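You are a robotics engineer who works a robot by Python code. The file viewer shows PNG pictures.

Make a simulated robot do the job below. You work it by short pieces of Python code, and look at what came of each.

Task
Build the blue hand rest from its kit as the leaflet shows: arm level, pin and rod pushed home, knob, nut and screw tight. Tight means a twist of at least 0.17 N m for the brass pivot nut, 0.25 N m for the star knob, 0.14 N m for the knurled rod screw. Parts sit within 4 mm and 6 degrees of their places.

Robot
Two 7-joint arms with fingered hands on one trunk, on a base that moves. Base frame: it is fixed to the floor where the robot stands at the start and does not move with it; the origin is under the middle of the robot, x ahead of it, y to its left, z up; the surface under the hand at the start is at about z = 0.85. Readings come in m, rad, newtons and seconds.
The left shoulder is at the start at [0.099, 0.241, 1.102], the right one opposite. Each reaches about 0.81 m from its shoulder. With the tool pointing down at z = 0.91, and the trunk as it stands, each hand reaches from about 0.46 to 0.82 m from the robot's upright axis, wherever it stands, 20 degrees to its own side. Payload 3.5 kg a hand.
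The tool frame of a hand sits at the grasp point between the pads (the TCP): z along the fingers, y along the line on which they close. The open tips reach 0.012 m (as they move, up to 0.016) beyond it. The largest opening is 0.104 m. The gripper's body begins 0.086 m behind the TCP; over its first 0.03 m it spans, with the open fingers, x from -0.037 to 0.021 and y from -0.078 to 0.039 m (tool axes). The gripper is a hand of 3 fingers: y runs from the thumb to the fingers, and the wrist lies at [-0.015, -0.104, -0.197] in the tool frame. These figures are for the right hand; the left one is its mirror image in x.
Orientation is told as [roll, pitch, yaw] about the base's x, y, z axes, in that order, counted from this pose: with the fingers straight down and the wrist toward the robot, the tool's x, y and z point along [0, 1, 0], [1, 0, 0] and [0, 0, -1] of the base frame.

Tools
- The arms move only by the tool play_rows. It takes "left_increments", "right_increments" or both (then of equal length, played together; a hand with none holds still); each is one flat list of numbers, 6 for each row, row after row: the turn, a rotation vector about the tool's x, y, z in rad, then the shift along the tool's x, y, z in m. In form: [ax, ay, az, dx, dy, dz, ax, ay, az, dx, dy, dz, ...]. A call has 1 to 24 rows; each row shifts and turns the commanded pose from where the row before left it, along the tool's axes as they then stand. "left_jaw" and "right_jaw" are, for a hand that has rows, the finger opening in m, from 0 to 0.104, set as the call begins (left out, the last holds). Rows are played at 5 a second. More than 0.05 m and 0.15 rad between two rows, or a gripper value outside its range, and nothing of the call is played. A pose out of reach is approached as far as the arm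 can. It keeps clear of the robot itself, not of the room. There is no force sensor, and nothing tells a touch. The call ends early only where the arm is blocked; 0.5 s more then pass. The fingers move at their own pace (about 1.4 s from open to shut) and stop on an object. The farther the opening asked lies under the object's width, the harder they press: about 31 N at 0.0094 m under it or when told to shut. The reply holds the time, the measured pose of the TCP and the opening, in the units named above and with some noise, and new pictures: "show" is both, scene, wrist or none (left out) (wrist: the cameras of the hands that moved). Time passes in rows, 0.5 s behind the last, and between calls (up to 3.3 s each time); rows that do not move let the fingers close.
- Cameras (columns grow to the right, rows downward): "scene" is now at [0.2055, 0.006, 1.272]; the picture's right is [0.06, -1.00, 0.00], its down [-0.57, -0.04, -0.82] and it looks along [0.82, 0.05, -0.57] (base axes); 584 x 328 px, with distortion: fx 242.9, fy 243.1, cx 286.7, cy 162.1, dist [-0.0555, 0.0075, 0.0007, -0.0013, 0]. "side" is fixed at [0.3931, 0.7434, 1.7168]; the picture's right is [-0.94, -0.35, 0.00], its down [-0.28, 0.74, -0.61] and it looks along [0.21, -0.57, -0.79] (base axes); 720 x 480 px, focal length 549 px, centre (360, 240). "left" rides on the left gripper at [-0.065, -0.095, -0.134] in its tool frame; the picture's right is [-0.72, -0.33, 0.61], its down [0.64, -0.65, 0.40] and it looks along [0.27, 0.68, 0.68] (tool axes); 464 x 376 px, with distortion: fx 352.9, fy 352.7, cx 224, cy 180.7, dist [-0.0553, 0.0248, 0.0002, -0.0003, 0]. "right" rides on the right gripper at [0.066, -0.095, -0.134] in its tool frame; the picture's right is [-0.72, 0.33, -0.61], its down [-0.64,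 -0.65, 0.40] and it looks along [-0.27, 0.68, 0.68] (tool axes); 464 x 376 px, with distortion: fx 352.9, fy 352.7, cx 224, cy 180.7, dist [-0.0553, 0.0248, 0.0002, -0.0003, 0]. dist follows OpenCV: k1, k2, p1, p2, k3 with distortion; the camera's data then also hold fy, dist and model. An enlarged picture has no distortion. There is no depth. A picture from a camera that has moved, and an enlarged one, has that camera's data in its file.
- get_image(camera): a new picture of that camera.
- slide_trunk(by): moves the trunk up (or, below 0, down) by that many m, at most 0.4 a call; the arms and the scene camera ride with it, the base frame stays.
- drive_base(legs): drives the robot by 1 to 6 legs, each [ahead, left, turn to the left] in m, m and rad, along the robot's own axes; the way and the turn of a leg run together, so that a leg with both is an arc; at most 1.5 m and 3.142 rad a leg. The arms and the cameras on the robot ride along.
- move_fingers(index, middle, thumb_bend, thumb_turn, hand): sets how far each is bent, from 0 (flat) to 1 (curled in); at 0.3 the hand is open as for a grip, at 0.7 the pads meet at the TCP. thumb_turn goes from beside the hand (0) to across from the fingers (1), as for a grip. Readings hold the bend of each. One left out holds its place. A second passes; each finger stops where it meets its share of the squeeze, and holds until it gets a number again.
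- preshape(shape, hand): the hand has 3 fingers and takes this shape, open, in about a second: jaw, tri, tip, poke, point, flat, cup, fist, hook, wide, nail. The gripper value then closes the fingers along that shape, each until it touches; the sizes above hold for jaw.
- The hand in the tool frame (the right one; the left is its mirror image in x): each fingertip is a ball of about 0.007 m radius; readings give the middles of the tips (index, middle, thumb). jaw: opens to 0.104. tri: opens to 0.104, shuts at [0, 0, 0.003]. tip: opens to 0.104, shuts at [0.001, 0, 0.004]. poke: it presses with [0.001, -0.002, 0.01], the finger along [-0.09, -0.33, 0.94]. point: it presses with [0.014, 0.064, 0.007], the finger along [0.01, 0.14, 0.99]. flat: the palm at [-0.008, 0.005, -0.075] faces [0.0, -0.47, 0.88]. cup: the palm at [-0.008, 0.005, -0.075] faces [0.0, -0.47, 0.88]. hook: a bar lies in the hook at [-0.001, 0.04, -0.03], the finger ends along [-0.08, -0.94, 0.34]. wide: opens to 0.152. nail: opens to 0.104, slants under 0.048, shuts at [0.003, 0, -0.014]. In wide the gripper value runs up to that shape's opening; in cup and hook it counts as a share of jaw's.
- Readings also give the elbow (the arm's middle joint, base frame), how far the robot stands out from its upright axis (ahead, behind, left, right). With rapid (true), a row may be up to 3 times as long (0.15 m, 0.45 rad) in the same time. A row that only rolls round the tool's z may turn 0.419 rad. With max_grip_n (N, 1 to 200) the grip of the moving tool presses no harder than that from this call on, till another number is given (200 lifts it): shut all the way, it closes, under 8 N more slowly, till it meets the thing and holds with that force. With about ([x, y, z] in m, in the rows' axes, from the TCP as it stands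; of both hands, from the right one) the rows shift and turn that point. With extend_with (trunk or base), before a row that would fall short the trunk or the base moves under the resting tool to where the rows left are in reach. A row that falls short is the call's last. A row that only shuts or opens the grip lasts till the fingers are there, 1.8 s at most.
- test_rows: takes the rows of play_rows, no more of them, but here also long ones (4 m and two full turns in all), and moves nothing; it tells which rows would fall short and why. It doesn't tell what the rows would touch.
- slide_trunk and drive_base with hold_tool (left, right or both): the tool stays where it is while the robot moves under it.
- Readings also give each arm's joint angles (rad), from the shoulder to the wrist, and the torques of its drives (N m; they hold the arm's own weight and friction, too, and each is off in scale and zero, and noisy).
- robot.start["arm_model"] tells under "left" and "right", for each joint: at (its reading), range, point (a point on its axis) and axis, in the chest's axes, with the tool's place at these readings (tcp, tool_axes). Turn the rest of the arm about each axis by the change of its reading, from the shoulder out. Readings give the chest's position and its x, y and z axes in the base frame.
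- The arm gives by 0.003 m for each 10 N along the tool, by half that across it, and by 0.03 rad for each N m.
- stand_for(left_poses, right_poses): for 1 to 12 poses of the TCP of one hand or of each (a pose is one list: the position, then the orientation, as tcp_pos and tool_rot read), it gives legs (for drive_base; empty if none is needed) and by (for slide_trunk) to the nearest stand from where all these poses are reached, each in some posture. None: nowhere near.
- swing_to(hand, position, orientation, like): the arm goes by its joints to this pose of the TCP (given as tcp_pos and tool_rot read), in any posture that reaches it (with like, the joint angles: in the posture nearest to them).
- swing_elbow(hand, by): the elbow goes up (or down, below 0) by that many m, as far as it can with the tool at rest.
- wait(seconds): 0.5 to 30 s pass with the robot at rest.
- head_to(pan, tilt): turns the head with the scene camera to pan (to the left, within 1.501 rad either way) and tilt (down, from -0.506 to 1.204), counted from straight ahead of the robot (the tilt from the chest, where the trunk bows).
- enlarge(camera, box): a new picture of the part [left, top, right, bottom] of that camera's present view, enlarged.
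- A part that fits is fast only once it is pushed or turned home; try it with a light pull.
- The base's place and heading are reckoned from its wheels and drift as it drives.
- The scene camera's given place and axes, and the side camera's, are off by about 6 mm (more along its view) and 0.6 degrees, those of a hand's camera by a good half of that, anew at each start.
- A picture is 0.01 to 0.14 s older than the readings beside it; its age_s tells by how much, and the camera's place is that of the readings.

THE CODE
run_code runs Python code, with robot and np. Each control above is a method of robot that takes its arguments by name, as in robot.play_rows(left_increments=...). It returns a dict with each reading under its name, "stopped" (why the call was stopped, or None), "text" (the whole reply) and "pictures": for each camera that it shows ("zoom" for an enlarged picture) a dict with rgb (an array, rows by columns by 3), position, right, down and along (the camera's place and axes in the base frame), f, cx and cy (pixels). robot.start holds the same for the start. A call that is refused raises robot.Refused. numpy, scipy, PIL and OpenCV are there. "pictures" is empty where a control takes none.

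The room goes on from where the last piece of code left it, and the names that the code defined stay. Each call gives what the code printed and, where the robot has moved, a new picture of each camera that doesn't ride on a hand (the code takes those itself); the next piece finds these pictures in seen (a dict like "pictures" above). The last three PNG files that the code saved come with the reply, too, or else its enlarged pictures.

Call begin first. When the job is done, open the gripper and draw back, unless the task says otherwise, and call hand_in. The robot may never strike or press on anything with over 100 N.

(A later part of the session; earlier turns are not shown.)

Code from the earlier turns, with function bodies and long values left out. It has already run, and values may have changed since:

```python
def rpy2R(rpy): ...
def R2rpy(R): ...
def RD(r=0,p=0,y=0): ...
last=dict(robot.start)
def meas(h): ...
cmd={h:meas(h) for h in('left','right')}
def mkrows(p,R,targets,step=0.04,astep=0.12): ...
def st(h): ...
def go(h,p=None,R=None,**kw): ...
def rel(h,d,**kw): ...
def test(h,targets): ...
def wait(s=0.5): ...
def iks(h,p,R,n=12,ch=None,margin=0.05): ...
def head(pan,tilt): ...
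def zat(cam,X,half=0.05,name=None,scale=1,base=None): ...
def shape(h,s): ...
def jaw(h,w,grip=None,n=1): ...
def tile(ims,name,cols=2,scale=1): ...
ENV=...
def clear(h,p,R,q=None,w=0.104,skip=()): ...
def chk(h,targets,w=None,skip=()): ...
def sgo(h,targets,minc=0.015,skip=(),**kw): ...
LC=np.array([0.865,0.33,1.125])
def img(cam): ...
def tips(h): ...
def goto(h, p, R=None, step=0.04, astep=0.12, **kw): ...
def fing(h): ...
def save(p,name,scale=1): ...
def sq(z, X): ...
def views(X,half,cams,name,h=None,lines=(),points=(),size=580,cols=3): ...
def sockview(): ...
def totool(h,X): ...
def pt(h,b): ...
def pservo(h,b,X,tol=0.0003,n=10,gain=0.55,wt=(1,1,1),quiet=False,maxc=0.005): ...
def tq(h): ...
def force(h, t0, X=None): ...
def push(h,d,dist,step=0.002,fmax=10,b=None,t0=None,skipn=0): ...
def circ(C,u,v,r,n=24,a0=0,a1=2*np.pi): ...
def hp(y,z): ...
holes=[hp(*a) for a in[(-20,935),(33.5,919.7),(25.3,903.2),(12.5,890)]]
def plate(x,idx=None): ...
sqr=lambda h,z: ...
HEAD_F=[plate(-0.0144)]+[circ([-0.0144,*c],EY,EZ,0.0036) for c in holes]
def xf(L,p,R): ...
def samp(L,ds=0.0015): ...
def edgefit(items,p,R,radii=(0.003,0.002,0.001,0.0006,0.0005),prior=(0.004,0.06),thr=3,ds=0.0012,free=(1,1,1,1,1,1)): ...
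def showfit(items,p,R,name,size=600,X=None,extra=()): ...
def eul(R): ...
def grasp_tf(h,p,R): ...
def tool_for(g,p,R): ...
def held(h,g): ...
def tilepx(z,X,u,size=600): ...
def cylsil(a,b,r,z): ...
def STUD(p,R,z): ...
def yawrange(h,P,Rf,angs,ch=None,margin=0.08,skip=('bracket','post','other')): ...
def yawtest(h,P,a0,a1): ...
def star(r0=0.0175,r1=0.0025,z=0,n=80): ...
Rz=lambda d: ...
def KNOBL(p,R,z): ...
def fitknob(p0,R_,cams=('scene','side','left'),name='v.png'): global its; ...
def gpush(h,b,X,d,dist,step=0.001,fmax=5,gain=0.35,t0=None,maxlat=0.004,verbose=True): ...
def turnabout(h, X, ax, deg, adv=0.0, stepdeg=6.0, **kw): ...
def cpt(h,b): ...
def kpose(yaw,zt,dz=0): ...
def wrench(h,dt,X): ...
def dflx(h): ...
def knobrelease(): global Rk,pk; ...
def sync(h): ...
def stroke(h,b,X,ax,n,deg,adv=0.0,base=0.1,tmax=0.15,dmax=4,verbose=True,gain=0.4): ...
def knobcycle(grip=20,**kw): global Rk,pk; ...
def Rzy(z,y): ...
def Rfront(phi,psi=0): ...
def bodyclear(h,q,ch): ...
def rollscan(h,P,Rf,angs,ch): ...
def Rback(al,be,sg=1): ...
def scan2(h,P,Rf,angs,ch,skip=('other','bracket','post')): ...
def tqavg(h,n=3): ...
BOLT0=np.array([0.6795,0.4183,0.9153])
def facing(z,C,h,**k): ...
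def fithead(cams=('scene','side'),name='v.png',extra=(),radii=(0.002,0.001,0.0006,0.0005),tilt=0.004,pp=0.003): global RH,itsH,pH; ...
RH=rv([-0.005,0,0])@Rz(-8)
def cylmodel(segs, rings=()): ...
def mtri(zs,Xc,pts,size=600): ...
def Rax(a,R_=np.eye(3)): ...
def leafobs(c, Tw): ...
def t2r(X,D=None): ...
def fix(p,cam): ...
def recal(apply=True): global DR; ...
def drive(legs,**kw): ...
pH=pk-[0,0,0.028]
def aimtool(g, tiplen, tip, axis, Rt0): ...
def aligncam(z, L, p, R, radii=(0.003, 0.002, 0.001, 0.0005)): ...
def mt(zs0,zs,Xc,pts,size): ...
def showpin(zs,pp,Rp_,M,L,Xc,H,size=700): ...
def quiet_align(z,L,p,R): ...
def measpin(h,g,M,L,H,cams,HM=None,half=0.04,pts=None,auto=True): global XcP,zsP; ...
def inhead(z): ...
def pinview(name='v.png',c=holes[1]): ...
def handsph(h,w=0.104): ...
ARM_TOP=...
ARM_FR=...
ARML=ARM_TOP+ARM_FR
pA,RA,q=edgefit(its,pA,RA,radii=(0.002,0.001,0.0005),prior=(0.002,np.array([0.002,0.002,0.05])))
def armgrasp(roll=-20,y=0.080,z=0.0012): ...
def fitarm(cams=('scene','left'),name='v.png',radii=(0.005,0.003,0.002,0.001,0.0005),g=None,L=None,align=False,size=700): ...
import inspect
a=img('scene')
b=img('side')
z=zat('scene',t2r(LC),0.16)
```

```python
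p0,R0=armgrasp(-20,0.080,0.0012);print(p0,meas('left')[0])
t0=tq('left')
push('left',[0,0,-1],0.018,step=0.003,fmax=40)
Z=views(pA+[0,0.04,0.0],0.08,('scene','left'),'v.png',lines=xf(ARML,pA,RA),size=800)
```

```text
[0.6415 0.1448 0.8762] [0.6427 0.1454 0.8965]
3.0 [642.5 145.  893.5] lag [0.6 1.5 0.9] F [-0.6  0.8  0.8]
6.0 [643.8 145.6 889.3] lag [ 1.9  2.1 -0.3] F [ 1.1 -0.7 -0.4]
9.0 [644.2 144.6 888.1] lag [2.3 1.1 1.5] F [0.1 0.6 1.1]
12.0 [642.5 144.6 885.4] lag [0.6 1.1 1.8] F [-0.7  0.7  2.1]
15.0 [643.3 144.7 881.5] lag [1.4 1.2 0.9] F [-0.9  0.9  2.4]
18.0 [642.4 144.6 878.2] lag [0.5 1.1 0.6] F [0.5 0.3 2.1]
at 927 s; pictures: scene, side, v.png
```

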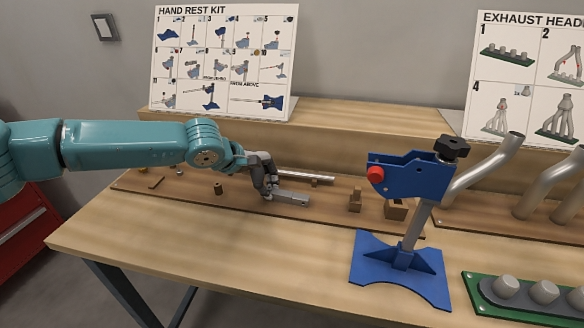

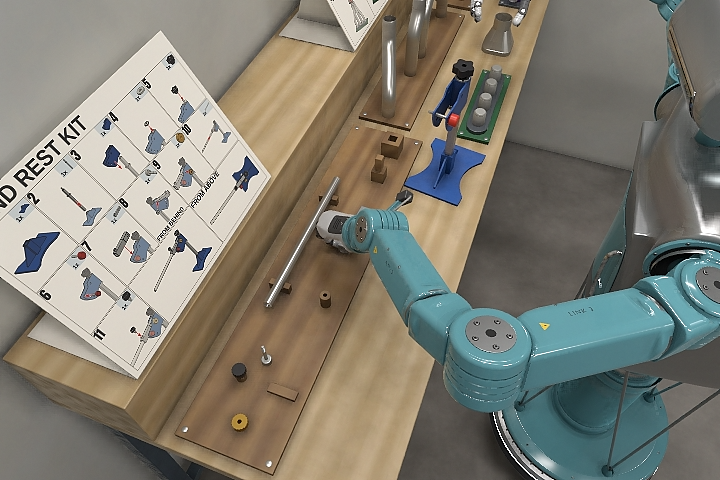

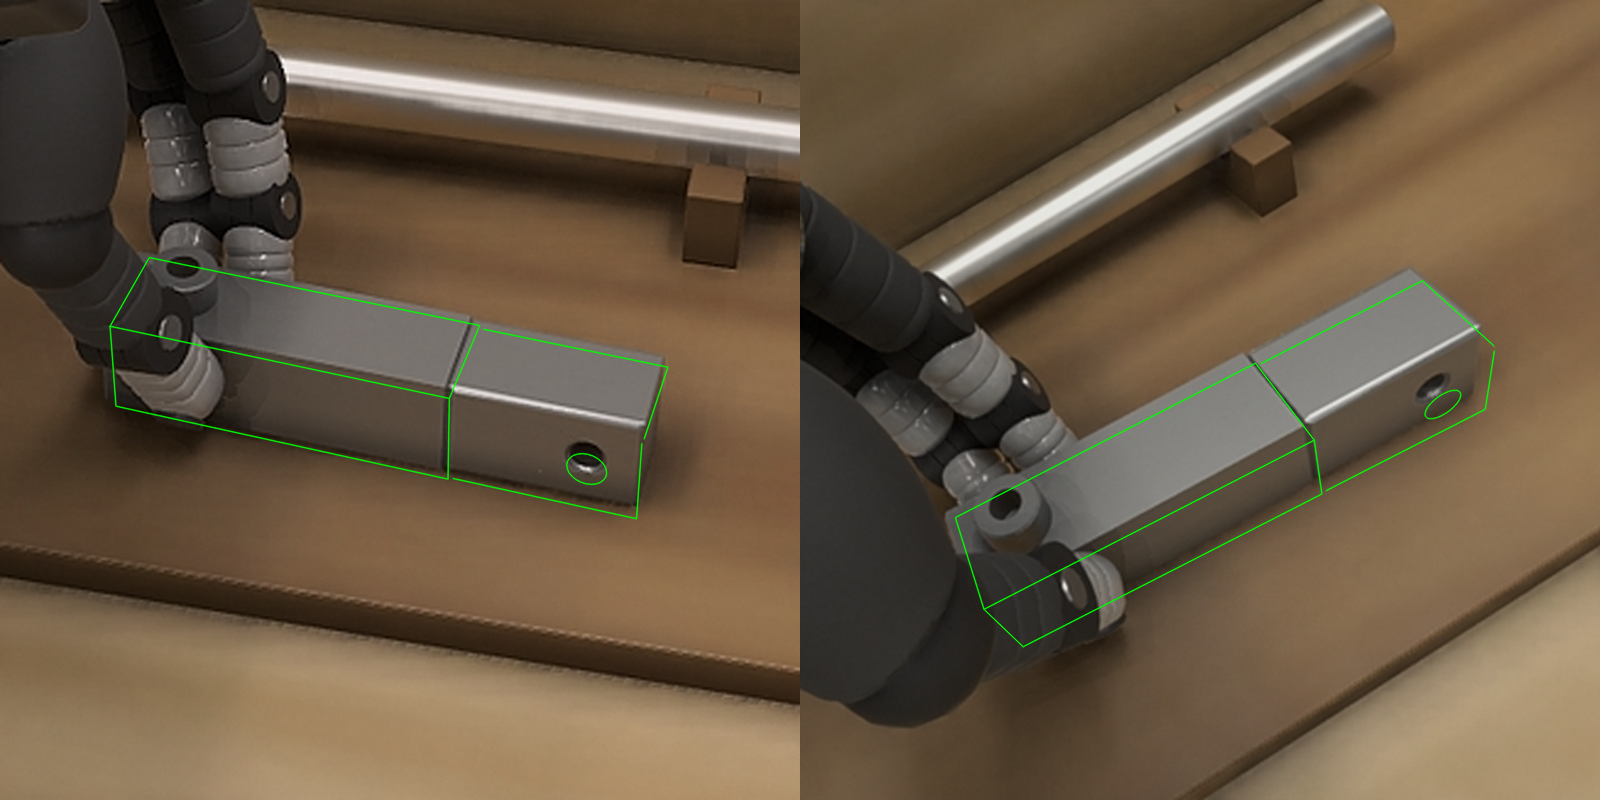

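```python
rel('left',[0,0,-0.0015],quiet=True)
jaw('left',0.045);sync('left')
rel('left',[0,0.01,0.07])
def fitarm0(p0,R0,cams=('scene','side'),name='v.png',radii=(0.004,0.002,0.001,0.0005),free=(1,1,1,1,1,1),prior=(0.004,0.08),size=800):
    Xc=p0+R0@[0,0.045,0]
    its=[(zat(c,Xc,0.06),ARM_TOP if c=='side' else ARML) for c in cams]
    p,R,q=edgefit(its,p0,R0,radii=radii,prior=prior,free=free);print('arm',p,eul(R),q)
    showfit(its,p,R,name,X=Xc,size=size);return p,R
pA,RA=fitarm0(pA+[0.003,0.001,0],RA,cams=('scene',),free=(1,1,0,0,0,1))
```

```text
left pos [0.6424 0.13   0.9451] rpy [-19.9   0.1  -5.2] err mm [  0.  -25.1  -1.1] deg [0.  0.  0.1] w 0.0454 q [ 2.05  0.72 -1.86  1.66  1.4  -0.79  1.09]
arm [0.6357 0.0649 0.8713] [ 0.17  0.06 -2.7 ] (353, 0.01)
at 930 s; pictures: scene, side, v.png
```

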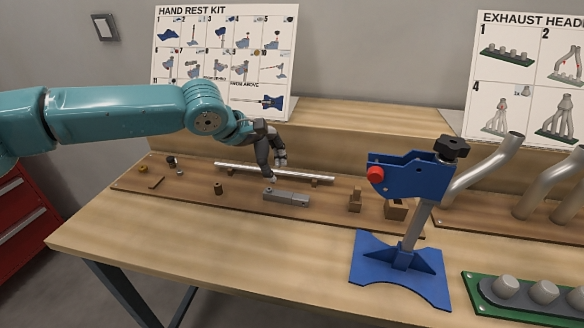

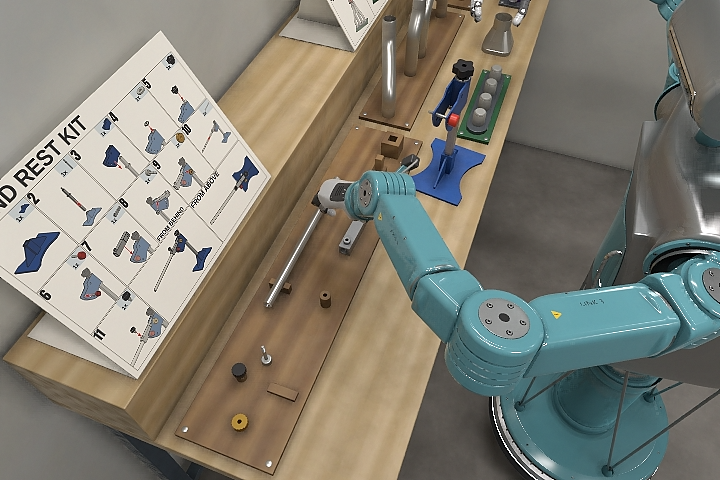

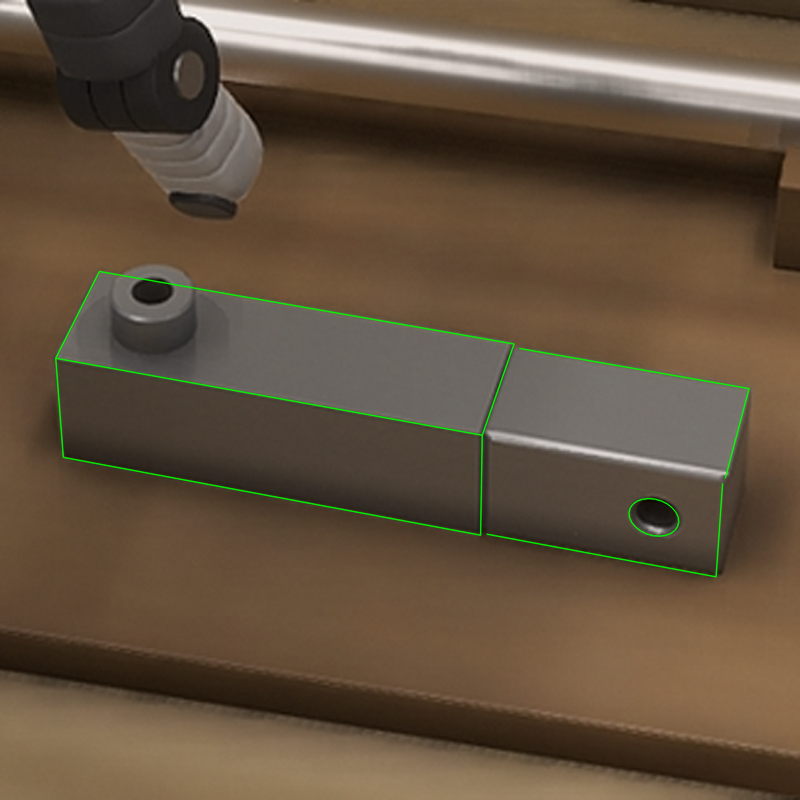

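```python
print(last['text'])
wait(0.5);st('left');print(cmd['left'][0])
```

```text
clock: 930.4
left_tcp_pos: [0.6424, 0.13, 0.9451]
left_tool_rot: [-0.348, 0.001, -0.091]
left_width: 0.0454
left_shape: jaw
left_bend: [0.53, 0.52, 0.52, 1.0]
left_fingertips: [[-0.0068, 0.0289, 0.0043], [0.0108, 0.0301, 0.0045], [0.0004, -0.0306, 0.0038]]
left_joint angles: [2.054, 0.724, -1.861, 1.665, 1.4, -0.787, 1.094]
left_joint torques: [13.35, -2.56, 5.22, -0.63, -0.16, 0.73, -0.08]
left_elbow: [0.3511, 0.4214, 1.156]
right_tcp_pos: [0.4945, -0.322, 1.1206]
right_tool_rot: [1.047, -0.002, 0.002]
right_width: 0.0611
right_shape: jaw
right_bend: [0.46, 0.46, 0.48, 0.99]
right_fingertips: [[0.0061, 0.0374, 0.0038], [-0.0109, 0.0382, 0.0037], [0.0008, -0.0383, 0.0032]]
right_joint angles: [1.587, 1.613, -1.023, 1.866, 2.365, -0.929, 0.525]
right_joint torques: [6.93, 2.35, 5.95, 0.5, 0.48, 0.63, 0.1]
right_elbow: [0.129, -0.543, 1.1144]
left joints allow a turn about the tool's z of: [1.745, -1.92]
trunk travel left (down, up): [-0.2, 0.554]
robot x, y, heading: [0.0155, 0.0007, -0.003]
stands out: [0.695, 0.24, 0.492, 0.604]
chest position: [0.0949, 0.0, 1.1069]
chest axes: [[0.9754, 0.0007, -0.2207], [-0.0007, 1.0, -0.0001], [0.2207, 0.0002, 0.9754]]
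head pan, tilt: [0.199, 0.602]
left pos [0.6422 0.1298 0.9454] rpy [-19.9   0.1  -5.3] err mm [ -0.2 -25.3  -0.8] deg [0. 0. 0.] w 0.0454 q [ 2.05  0.72 -1.86  1.66  1.4  -0.79  1.09]
[0.6424 0.1551 0.9462]
at 931 s; pictures: scene, side
```

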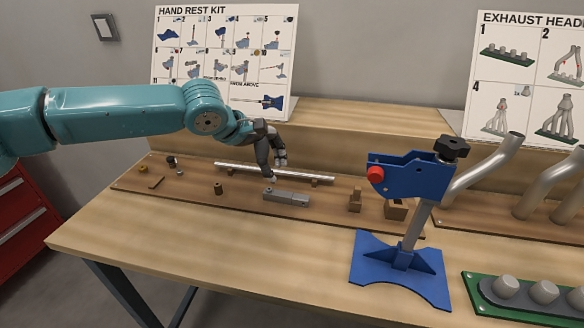

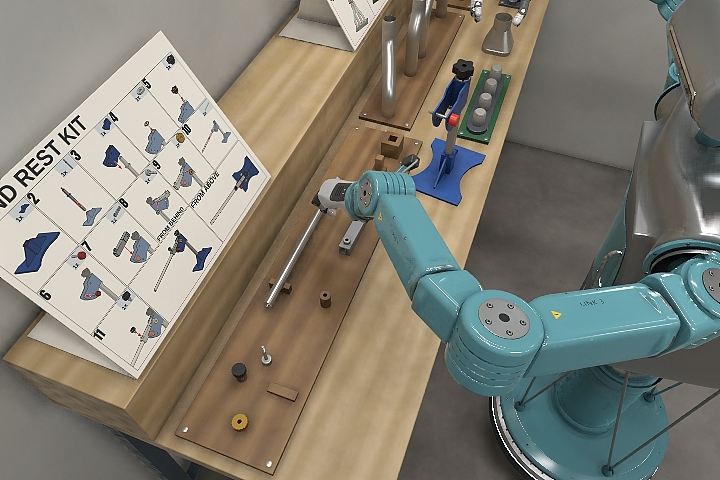

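```python
sync('left')
for d in ([0,0,0.02],[0,0.02,0],[0,0.01,0.07]):
    p=meas('left')[0];print(np.array(mkrows(*cmd['left'],[(cmd['left'][0]+d,cmd['left'][1])])[0]));r=rel('left',d,quiet=True);print(d,meas('left')[0]-p,r['stopped'])
print(r['text'][:300])
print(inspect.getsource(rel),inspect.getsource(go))
```

```text
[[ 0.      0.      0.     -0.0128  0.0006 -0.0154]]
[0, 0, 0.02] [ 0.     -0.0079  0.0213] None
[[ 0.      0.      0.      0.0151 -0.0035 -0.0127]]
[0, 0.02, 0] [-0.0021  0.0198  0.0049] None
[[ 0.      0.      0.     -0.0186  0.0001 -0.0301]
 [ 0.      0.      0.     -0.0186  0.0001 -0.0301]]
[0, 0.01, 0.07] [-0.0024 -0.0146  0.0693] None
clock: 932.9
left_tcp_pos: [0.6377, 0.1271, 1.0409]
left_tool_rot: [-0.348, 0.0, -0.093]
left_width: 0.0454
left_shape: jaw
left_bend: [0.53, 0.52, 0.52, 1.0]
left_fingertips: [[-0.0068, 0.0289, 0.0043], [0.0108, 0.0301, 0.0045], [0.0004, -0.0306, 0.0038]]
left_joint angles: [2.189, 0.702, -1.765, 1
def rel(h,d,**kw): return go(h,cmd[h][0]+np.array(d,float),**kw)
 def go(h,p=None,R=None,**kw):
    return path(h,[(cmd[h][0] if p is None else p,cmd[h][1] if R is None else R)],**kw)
at 933 s; pictures: scene, side
```

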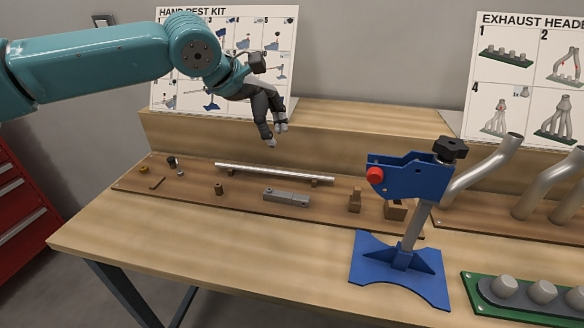

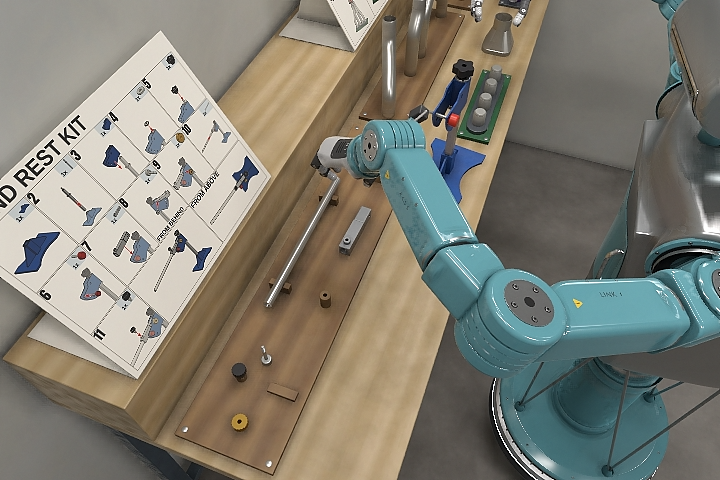

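```python
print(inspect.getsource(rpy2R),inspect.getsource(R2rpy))
R0=np.array([[0,1,0],[1,0,0],[0,0,-1.]])
import types,builtins,dis
used=set()
def names(co):
    s={i.argval for i in dis.get_instructions(co) if i.opname=='LOAD_GLOBAL'}
    for c_ in co.co_consts:
        if isinstance(c_,types.CodeType): s|=names(c_)
    return s
for k_,v_ in list(globals().items()):
    if isinstance(v_,types.FunctionType) and v_.__globals__ is globals(): used|=names(v_.__code__)
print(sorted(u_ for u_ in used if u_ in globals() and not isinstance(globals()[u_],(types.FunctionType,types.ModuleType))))
sync('left');sync('right');st('left')
p=meas('left')[0];rel('left',[0,0.03,0.0]);print(meas('left')[0]-p)
```

```text
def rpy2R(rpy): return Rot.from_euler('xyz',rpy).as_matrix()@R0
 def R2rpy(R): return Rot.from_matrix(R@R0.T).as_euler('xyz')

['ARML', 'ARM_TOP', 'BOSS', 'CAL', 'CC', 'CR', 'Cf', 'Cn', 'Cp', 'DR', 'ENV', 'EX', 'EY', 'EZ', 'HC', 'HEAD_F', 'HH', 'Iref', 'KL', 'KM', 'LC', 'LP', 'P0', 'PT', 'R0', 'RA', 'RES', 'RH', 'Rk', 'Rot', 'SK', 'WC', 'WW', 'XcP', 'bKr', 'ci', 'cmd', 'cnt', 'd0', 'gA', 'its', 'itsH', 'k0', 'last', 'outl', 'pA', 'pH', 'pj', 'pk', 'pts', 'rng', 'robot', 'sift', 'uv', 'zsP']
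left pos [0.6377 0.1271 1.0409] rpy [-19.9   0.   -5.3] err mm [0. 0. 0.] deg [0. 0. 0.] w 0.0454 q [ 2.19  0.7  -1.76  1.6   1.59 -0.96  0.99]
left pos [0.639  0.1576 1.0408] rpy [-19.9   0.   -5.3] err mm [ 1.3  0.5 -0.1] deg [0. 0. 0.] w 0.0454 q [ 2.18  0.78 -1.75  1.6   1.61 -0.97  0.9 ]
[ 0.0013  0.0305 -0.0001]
at 933 s; pictures: scene, side
```

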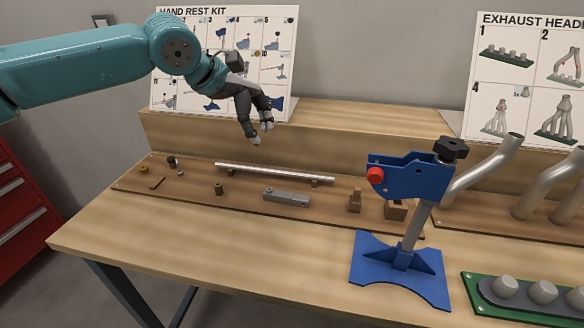

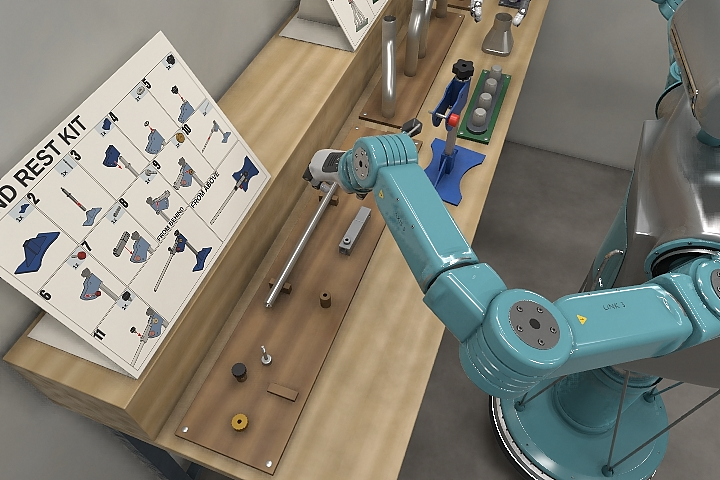

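```python
ENV['arm']=([0.62,0.05,0.85],[0.655,0.167,0.891])
RLb=RD(0,0,15)
print(sgo('left',[(np.array(BOLT0)+[0,0,0.075],RLb)]))
shape('left','tip');jaw('left',0.03);fing('left')
head(0.55,0.55)
Z=views(np.array(BOLT0)+[0,0,-0.02],0.05,('scene','side','left'),'v.png',h='left',points=[BOLT0])
for X in([0.49,0.13,1.02],[0.47,0.10,1.0],[0.5,0.15,1.05],[0.46,0.08,1.05]):
    X=np.array(X)
    for Rr_ in(RD(108,0,0),RD(108,0,-15),RD(108,0,-30)):
        qs=iks('right',X,Rr_,6)
        print(X,eul(Rr_),len(qs),[clear('right',X,Rr_,q_,0.04,('other',)) for q_ in qs[:2]],test('right',[(X,Rr_)])[:60])
```

```text
left pos [0.6786 0.4192 0.9908] rpy [ 0.1  0.3 15.1] err mm [-0.9  0.9  0.5] deg [-0.   0.3  0.1] w 0.0454 q [ 2.22  0.93 -1.96  1.29  1.44 -1.08  0.67]
True
left w 0.0243 tips [ -0.3  20.1   3.8   8.8  -3.9 -46.7   0.1 -21.3   3.1] bend [0.59, 0.93, 0.6, 1.0]
[0.49 0.13 1.02] [-55.85 -55.85 -76.87] 6 [(0.027, 'table', 17), (0.036, 'table', 14)] every row is in reach
right fingertips at the last pose, as 
[0.49 0.13 1.02] [-64.83 -49.74 -89.23] 3 [(0.052, 'table', 14), (0.026, 'green', 21)] every row is in reach
right fingertips at the last pose, as 
[0.49 0.13 1.02] [ -73.63  -42.51 -101.34] 4 [(0.062, 'bracket', 9), (0.01, 'table', 21)] right hand would fall short: row 1 (row 1: joint 4 at its en
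[0.47 0.1  1.  ] [-55.85 -55.85 -76.87] 5 [(0.023, 'table', 14), (0.023, 'table', 14)] every row is in reach
right fingertips at the last pose, as 
[0.47 0.1  1.  ] [-64.83 -49.74 -89.23] 4 [(0.046, 'bracket', 9), (0.023, 'table', 21)] every row is in reach
right fingertips at the last pose, as 
[0.47 0.1  1.  ] [ -73.63  -42.51 -101.34] 3 [(0.051, 'bracket', 9), (0.048, 'table', 21)] right hand would fall short: row 1 (row 1: joint 4 at its en
[0.5  0.15 1.05] [-55.85 -55.85 -76.87] 3 [(0.036, 'table', 18), (0.043, 'bracket', 19)] every row is in reach
right fingertips at the last pose, as 
[0.5  0.15 1.05] [-64.83 -49.74 -89.23] 5 [(0.064, 'table', 17), (0.066, 'bracket', 11)] every row is in reach
right fingertips at the last pose, as 
[0.5  0.15 1.05] [ -73.63  -42.51 -101.34] 6 [(0.068, 'table', 19), (0.078, 'bracket', 9)] right hand would fall short: row 1 (row 1: joint 4 at its en
[0.46 0.08 1.05] [-55.85 -55.85 -76.87] 5 [(0.014, 'bracket', 11), (0.014, 'bracket', 11)] every row is in reach
right fingertips at the last pose, as 
[0.46 0.08 1.05] [-64.83 -49.74 -89.23] 6 [(0.014, 'bracket', 9), (0.014, 'bracket', 9)] right hand would fall short: row 1 (row 1: joint 4 at its en
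[0.46 0.08 1.05] [ -73.63  -42.51 -101.34] 5 [(0.029, 'bracket', 9), (0.029, 'bracket', 9)] right hand would fall short: row 1 (row 1: joint 4 at its en
at 940 s; pictures: scene, side, v.png
```

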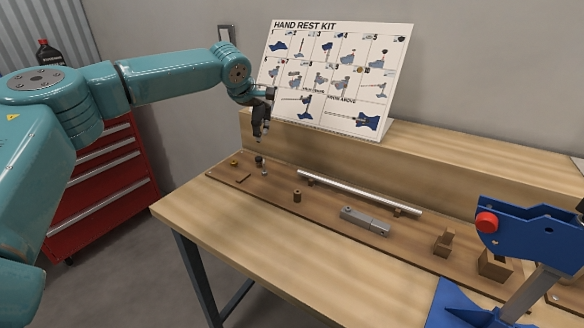

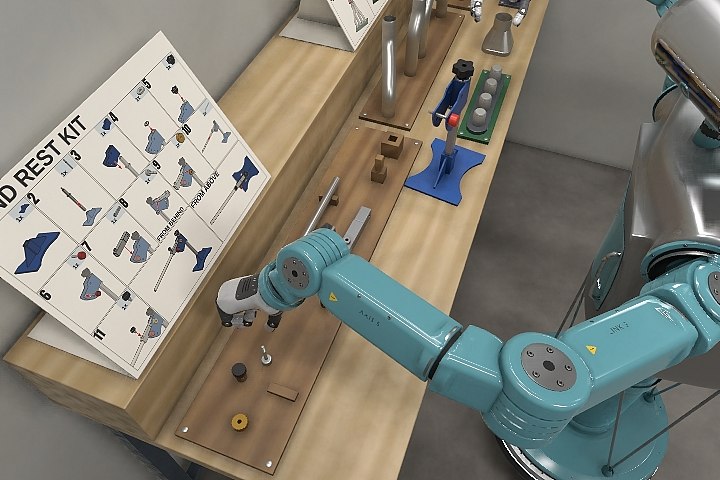

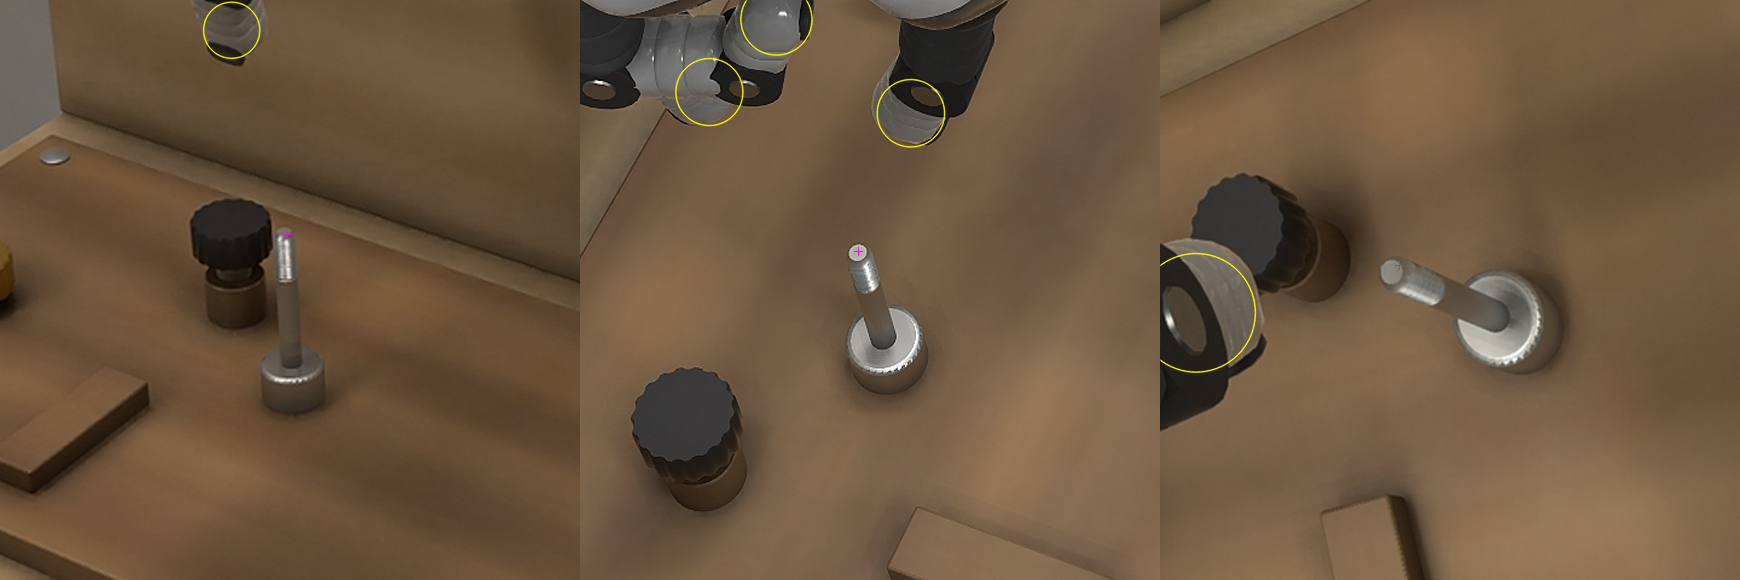

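```python
BM=cylmodel([(-0.012,0,0.009),(0,0.041,0.003)],rings=[(0,0.0085)])   # origin under the head, z along the shank
pB=np.array(BOLT0)-[0,0,0.043]
itsB=[(Z[c_],BM) for c_ in('scene','side','left')]
pB,RB,q_=edgefit(itsB[:2],pB,np.eye(3),radii=(0.0015,0.001,0.0005),free=(1,1,1,0,0,0));print(pB,q_)
showfit(itsB,pB,RB,'w.png',X=pB+[0,0,0.02])
bL=np.array([-0.0001,-0.0005,0.0035])
Xg=pB+[0,0,0.032]
goto('left',Xg-RLb@bL+[0,0,0.025],RLb)
goto('left',Xg-RLb@bL,RLb)
print(tips('left')[[0,2]].mean(0)-Xg)
Z=views(Xg,0.04,('scene','side','left'),'v.png',h='left',points=[Xg])
```

```text
[0.679  0.4191 0.8723] (173, 0.02)
left at [0.6796 0.4191 0.9326] off mm [ 0.14 -0.27 -0.2 ] deg [-0.04 -0.07  0.01] cmd off [-1.2 -0.1  1. ] n 8
left at [0.6796 0.4196 0.9082] off mm [0.14 0.23 0.4 ] deg [-0.04 -0.07  0.01] cmd off [-0.7  0.   0.7] n 9
[0.0002 0.0008 0.0004]
at 950 s; pictures: scene, side, w.png, v.png
```

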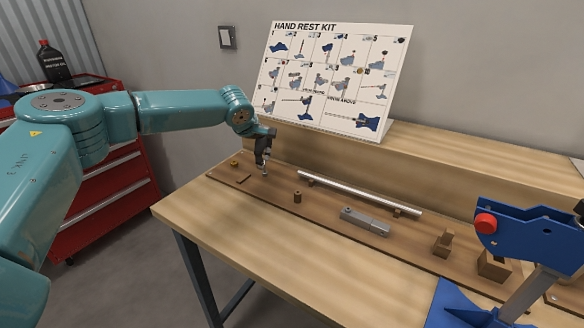

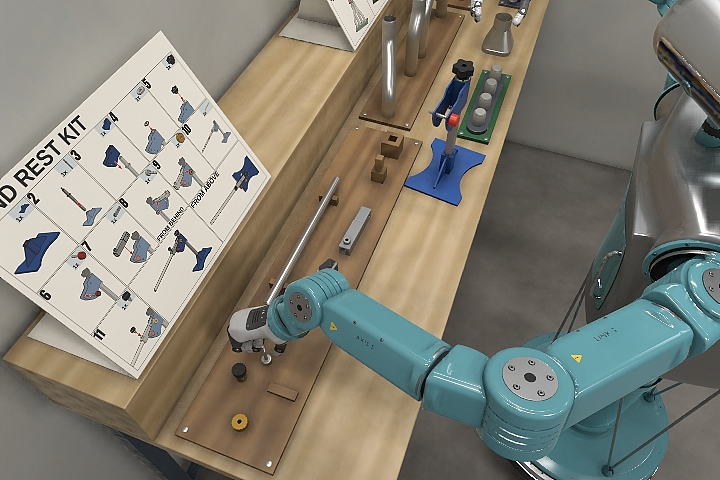

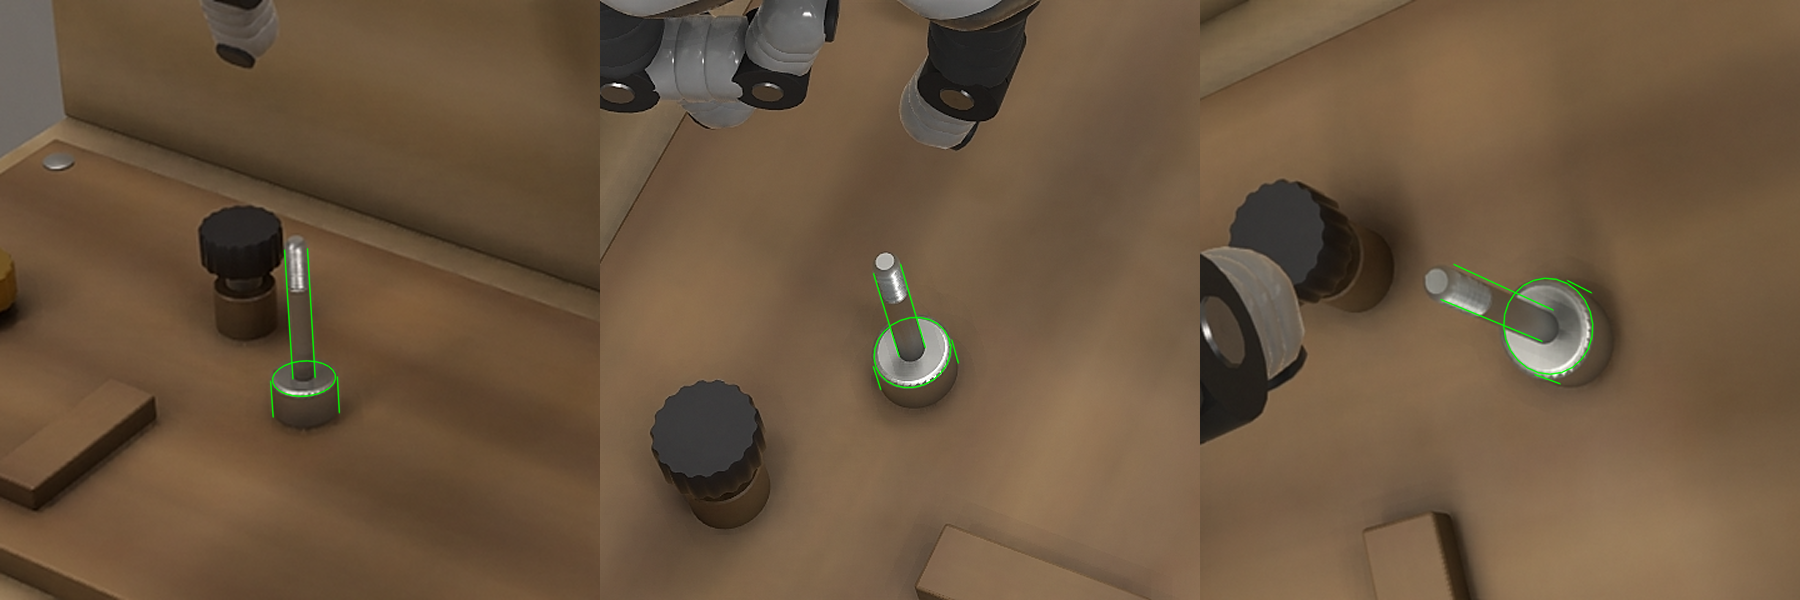

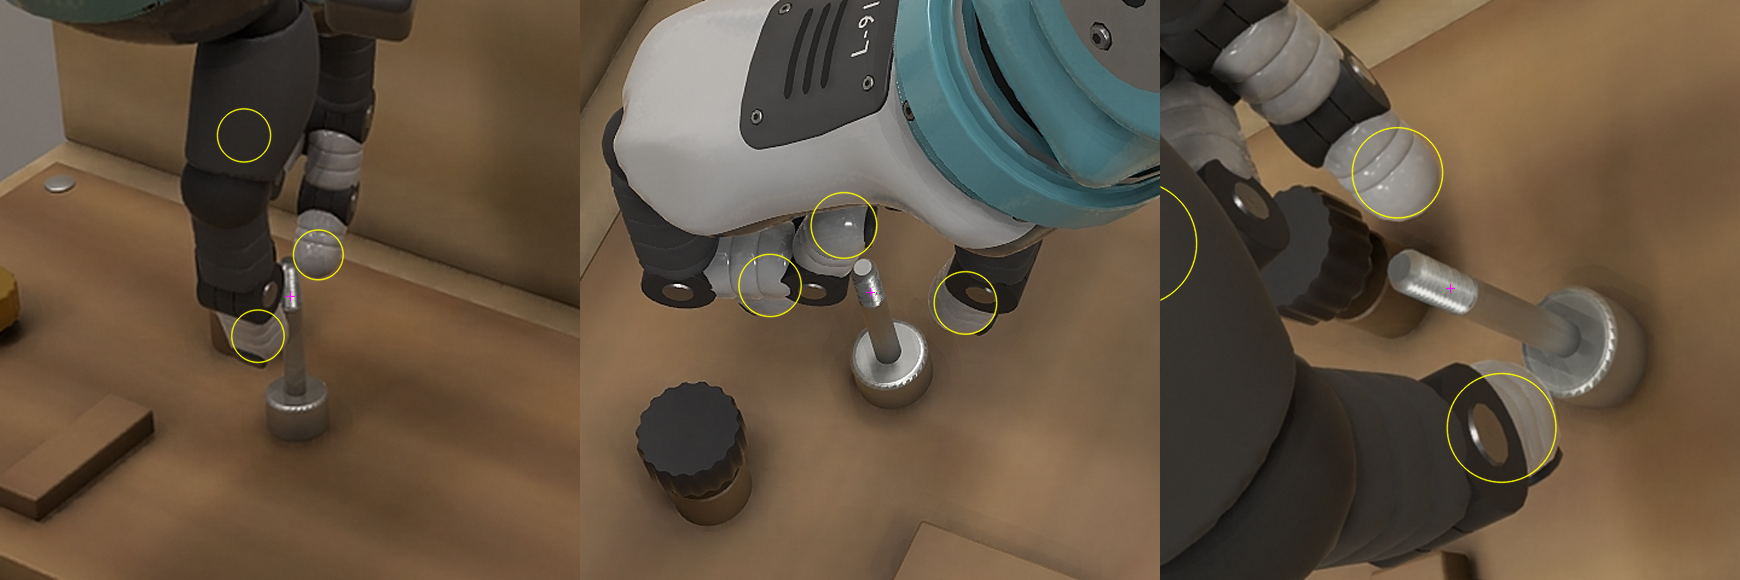

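```python
jaw('left',0.0,grip=7);jaw('left',0.0,grip=7);fing('left')
gB=grasp_tf('left',pB,RB)
rel('left',[0,0,0.015],step=0.005);fing('left')
def fitbolt(h,g,cams=('scene','side'),name='v.png',radii=(0.002,0.001,0.0005),prior=(0.002,0.08),half=0.04,p_=None,align=False,size=600,M=None):
    p_,R_=held(h,g) if p_ is None else p_;Xc=p_+R_@[0,0,0.015]
    zs=[zat(c,Xc,half) for c in cams]
    if align: zs=[aligncam(z,HEAD_F,pH,RH) if z['cam'] in('left','right') else z for z in zs]
    it=[(z,M or BM) for z in zs]
    p,R,q=edgefit(it,p_,R_,radii=radii,prior=prior,thr=2);R=Rax(R[:,2],R_)
    print('bolt',p,'axis',R[:,2],q,'moved mm',((p-p_)*1000).round(1))
    if name: showfit(it,p,R,name,X=Xc,size=size)
    return p,R
pb_,Rb_=fitbolt('left',gB,cams=('scene','side','left'))
```

```text
left w 0.0 tips [ -1.9   2.4   3.8   9.3  -3.  -57.   -0.4 -12.5   3.2] bend [0.69, 1.0, 0.68, 1.0]
left pos [0.6792 0.4201 0.923 ] rpy [-0.1 -0.1 15. ] err mm [ 0.5  0.7 -0.5] deg [-0.1 -0.2  0. ] w 0.0 q [ 2.09  0.96 -1.98  1.34  1.34 -0.94  0.77]
left w 0.0 tips [ -1.9   2.4   3.8   8.6  -2.4 -58.6   0.3 -13.8   4. ] bend [0.69, 1.0, 0.68, 1.0]
bolt [0.6777 0.4195 0.8867] axis [0.012  0.008  0.9999] (207, 0.18) moved mm [-0.9 -0.2 -0.4]
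at 954 s; pictures: scene, side, v.png
```

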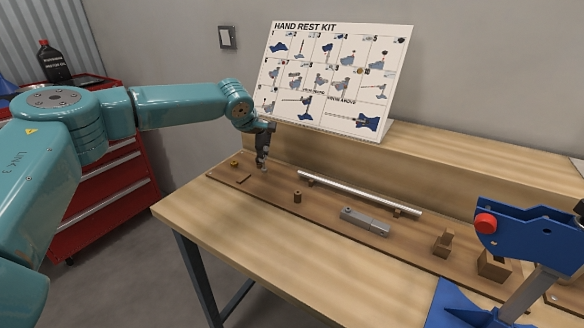

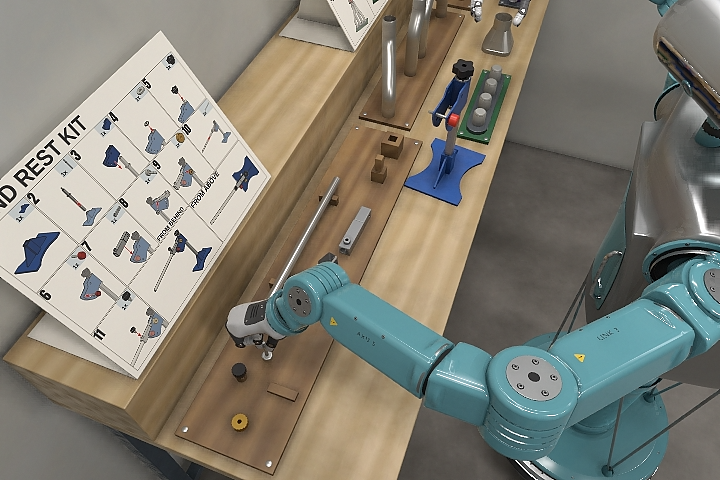

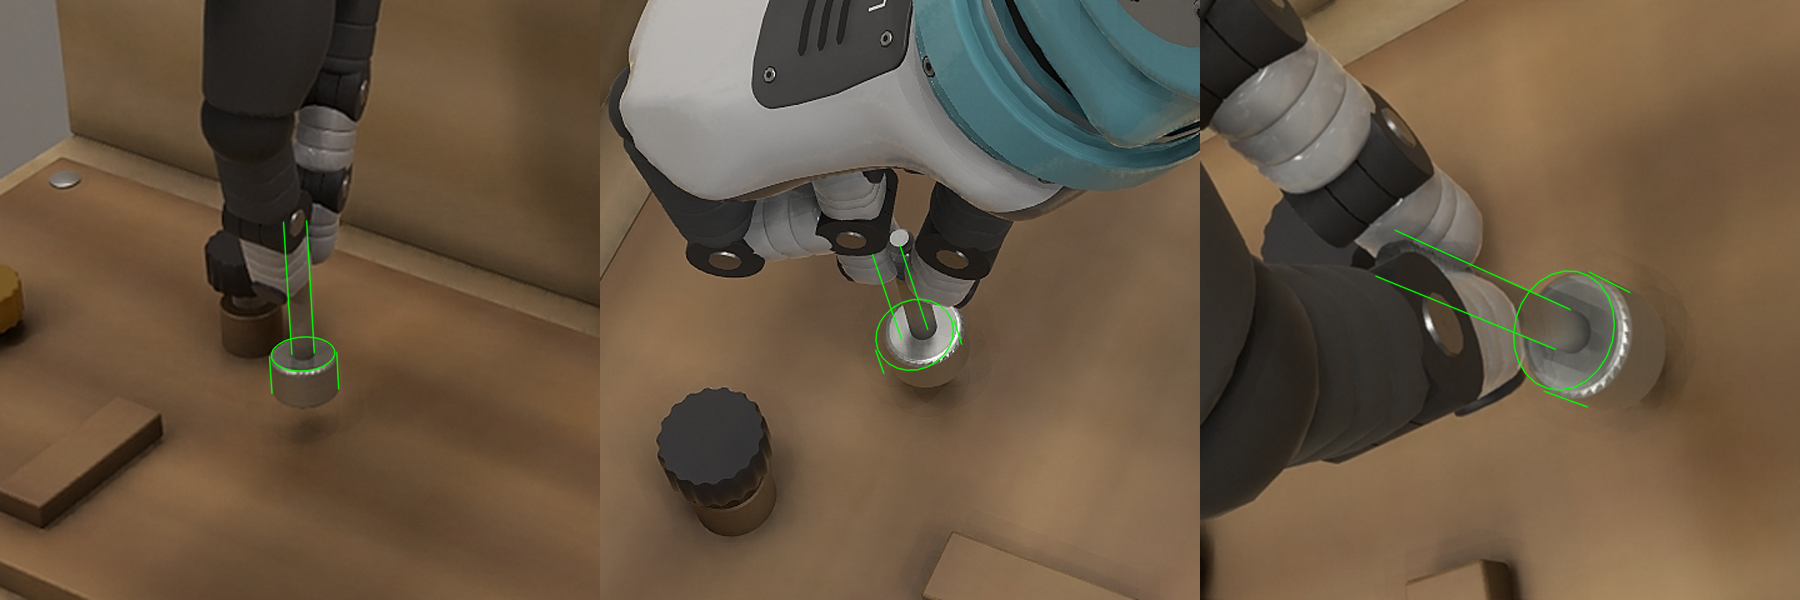

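```python
ENV.pop('bolt',None)
XH=np.array([0.50,0.15,1.05]);RLh=RD(0,0,-10)
pL=XH+[0.005,0,0.042]
rel('left',[0,0,0.05],step=0.02);fing('left')
print(sgo('left',[([0.62,0.36,1.06],RD(0,0,10)),(pL,RLh)],step=0.025));fing('left')
head(0.35,0.6)
RRh=RD(108,0,-15)
tg=[([0.42,-0.27,1.19],RD(75,0,0)),([0.40,-0.10,1.2],RD(90,0,-5)),([0.42,0.0,1.12],RD(100,0,-10)),(XH-RRh@[0,0,0.07],RRh)]
print(chk('right',tg),test('right',tg))
pb_,Rb_=fitbolt('left',gB,cams=('scene','side','left'),radii=(0.005,0.003,0.002,0.001,0.0005),prior=(0.005,0.08))
```

```text
left pos [0.6796 0.4219 0.9715] rpy [-0.1 -0.1 15. ] err mm [ 0.9  2.5 -2. ] deg [-0.1 -0.2  0. ] w 0.0 q [ 2.16  0.95 -1.93  1.31  1.4  -1.04  0.69]
left w 0.0 tips [ -2.    3.6   3.7   9.1  -3.3 -58.1  -0.4 -11.9   2.5] bend [0.69, 1.0, 0.67, 1.0]
left pos [0.5049 0.1506 1.0923] rpy [ -0.2   0.2 -10.1] err mm [-0.1  0.6  0.3] deg [-0.2  0.2 -0.1] w 0.0 q [ 2.52  0.79 -1.75  2.04  1.61 -1.34  1.1 ]
True
left w 0.0 tips [ -2.    3.6   3.7   9.1  -3.3 -58.1  -0.5 -11.8   3.1] bend [0.69, 1.0, 0.67, 1.0]
((-0.005, 'bracket', 9), False) right hand would fall short: row 2, 3, 4 (row 2: joint 4 at its end (1 is at the shoulder); short by 0.066 m and 0.105 rad; another posture of the arm reaches the last pose; with extend_with the robot looks for a place from which the rows are in reach)
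right fingertips at the last pose, as now bent (base frame): [[0.519, 0.08, 1.035], [0.52, 0.085, 1.019], [0.444, 0.1, 1.029]]
bolt [0.5006 0.1504 1.0575] axis [0.0296 0.0084 0.9995] (280, 0.15) moved mm [-3.3 -0.2  1.1]
at 959 s; pictures: scene, side, v.png
```

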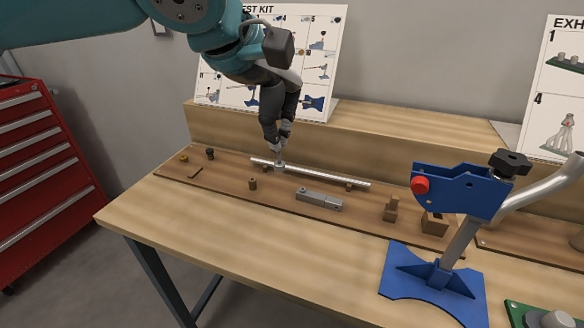

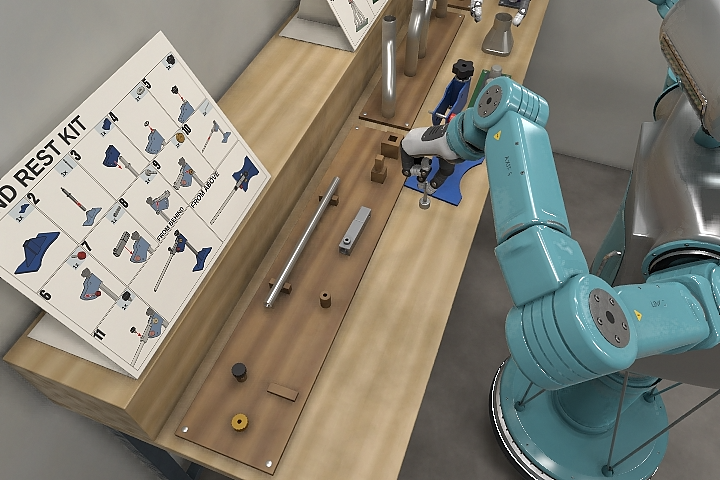

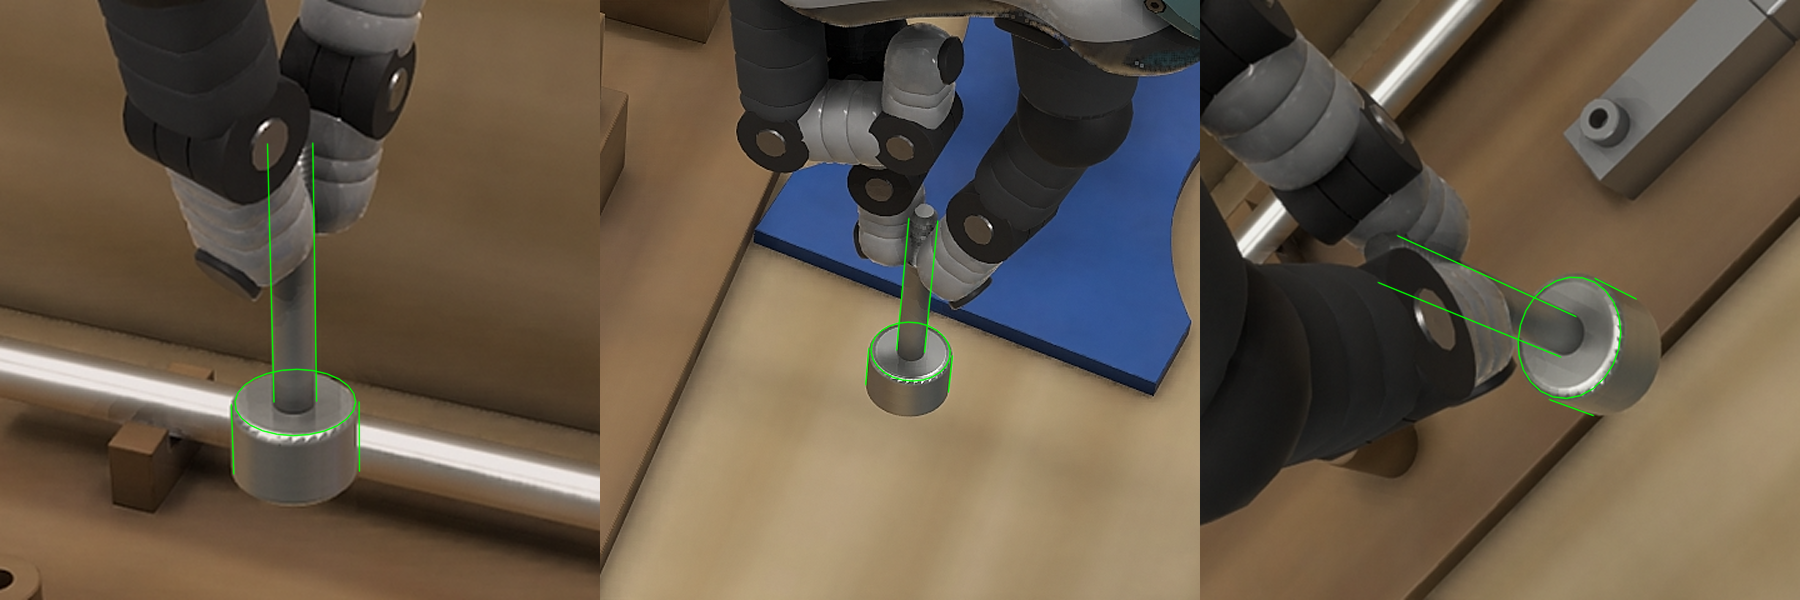

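```python
gB=grasp_tf('left',pb_,Rb_);print(gB[0])
rel('left',[0,0.14,0],step=0.025)
RRh=RD(108,0,0)
XH=np.array([0.51,0.17,1.06])
for tg in([([0.51,-0.27,1.21],RD(70,0,0)),([0.51,-0.05,1.22],RD(80,0,0)),([0.51,0.12,1.18],RD(95,0,0)),(XH,RRh)],
          [([0.51,-0.27,1.21],RD(70,0,10)),([0.51,-0.05,1.22],RD(80,0,10)),([0.51,0.12,1.18],RD(95,0,5)),(XH,RRh)],
          [([0.51,-0.27,1.21],RD(70,0,0)),([0.51,-0.05,1.22],RD(80,0,0)),([0.50,0.14,1.18],RD(95,0,0)),(XH+[-0.01,0,0],RD(108,0,-8))]):
    print(chk('right',tg,w=0.04),test('right',tg)[:250])
```

```text
[-0.0009 -0.004   0.0348]
left pos [0.5069 0.2907 1.0919] rpy [ -0.4   0.2 -10. ] err mm [ 1.9  0.7 -0.1] deg [-0.4  0.2 -0. ] w 0.0 q [ 2.52  1.18 -1.75  2.01  1.64 -1.39  0.68]
((0.012, 'table', 21), True) every row is in reach
right fingertips at the last pose, as now bent (base frame): [[0.547, 0.174, 1.067], [0.547, 0.179, 1.051], [0.47, 0.175, 1.061]]
((0.005, 'bracket', 13), True) every row is in reach
right fingertips at the last pose, as now bent (base frame): [[0.547, 0.174, 1.067], [0.547, 0.179, 1.051], [0.47, 0.175, 1.061]]
((0.011, 'table', 21), True) every row is in reach
right fingertips at the last pose, as now bent (base frame): [[0.537, 0.168, 1.067], [0.537, 0.174, 1.051], [0.46, 0.18, 1.061]]
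at 961 s; pictures: scene, side
```

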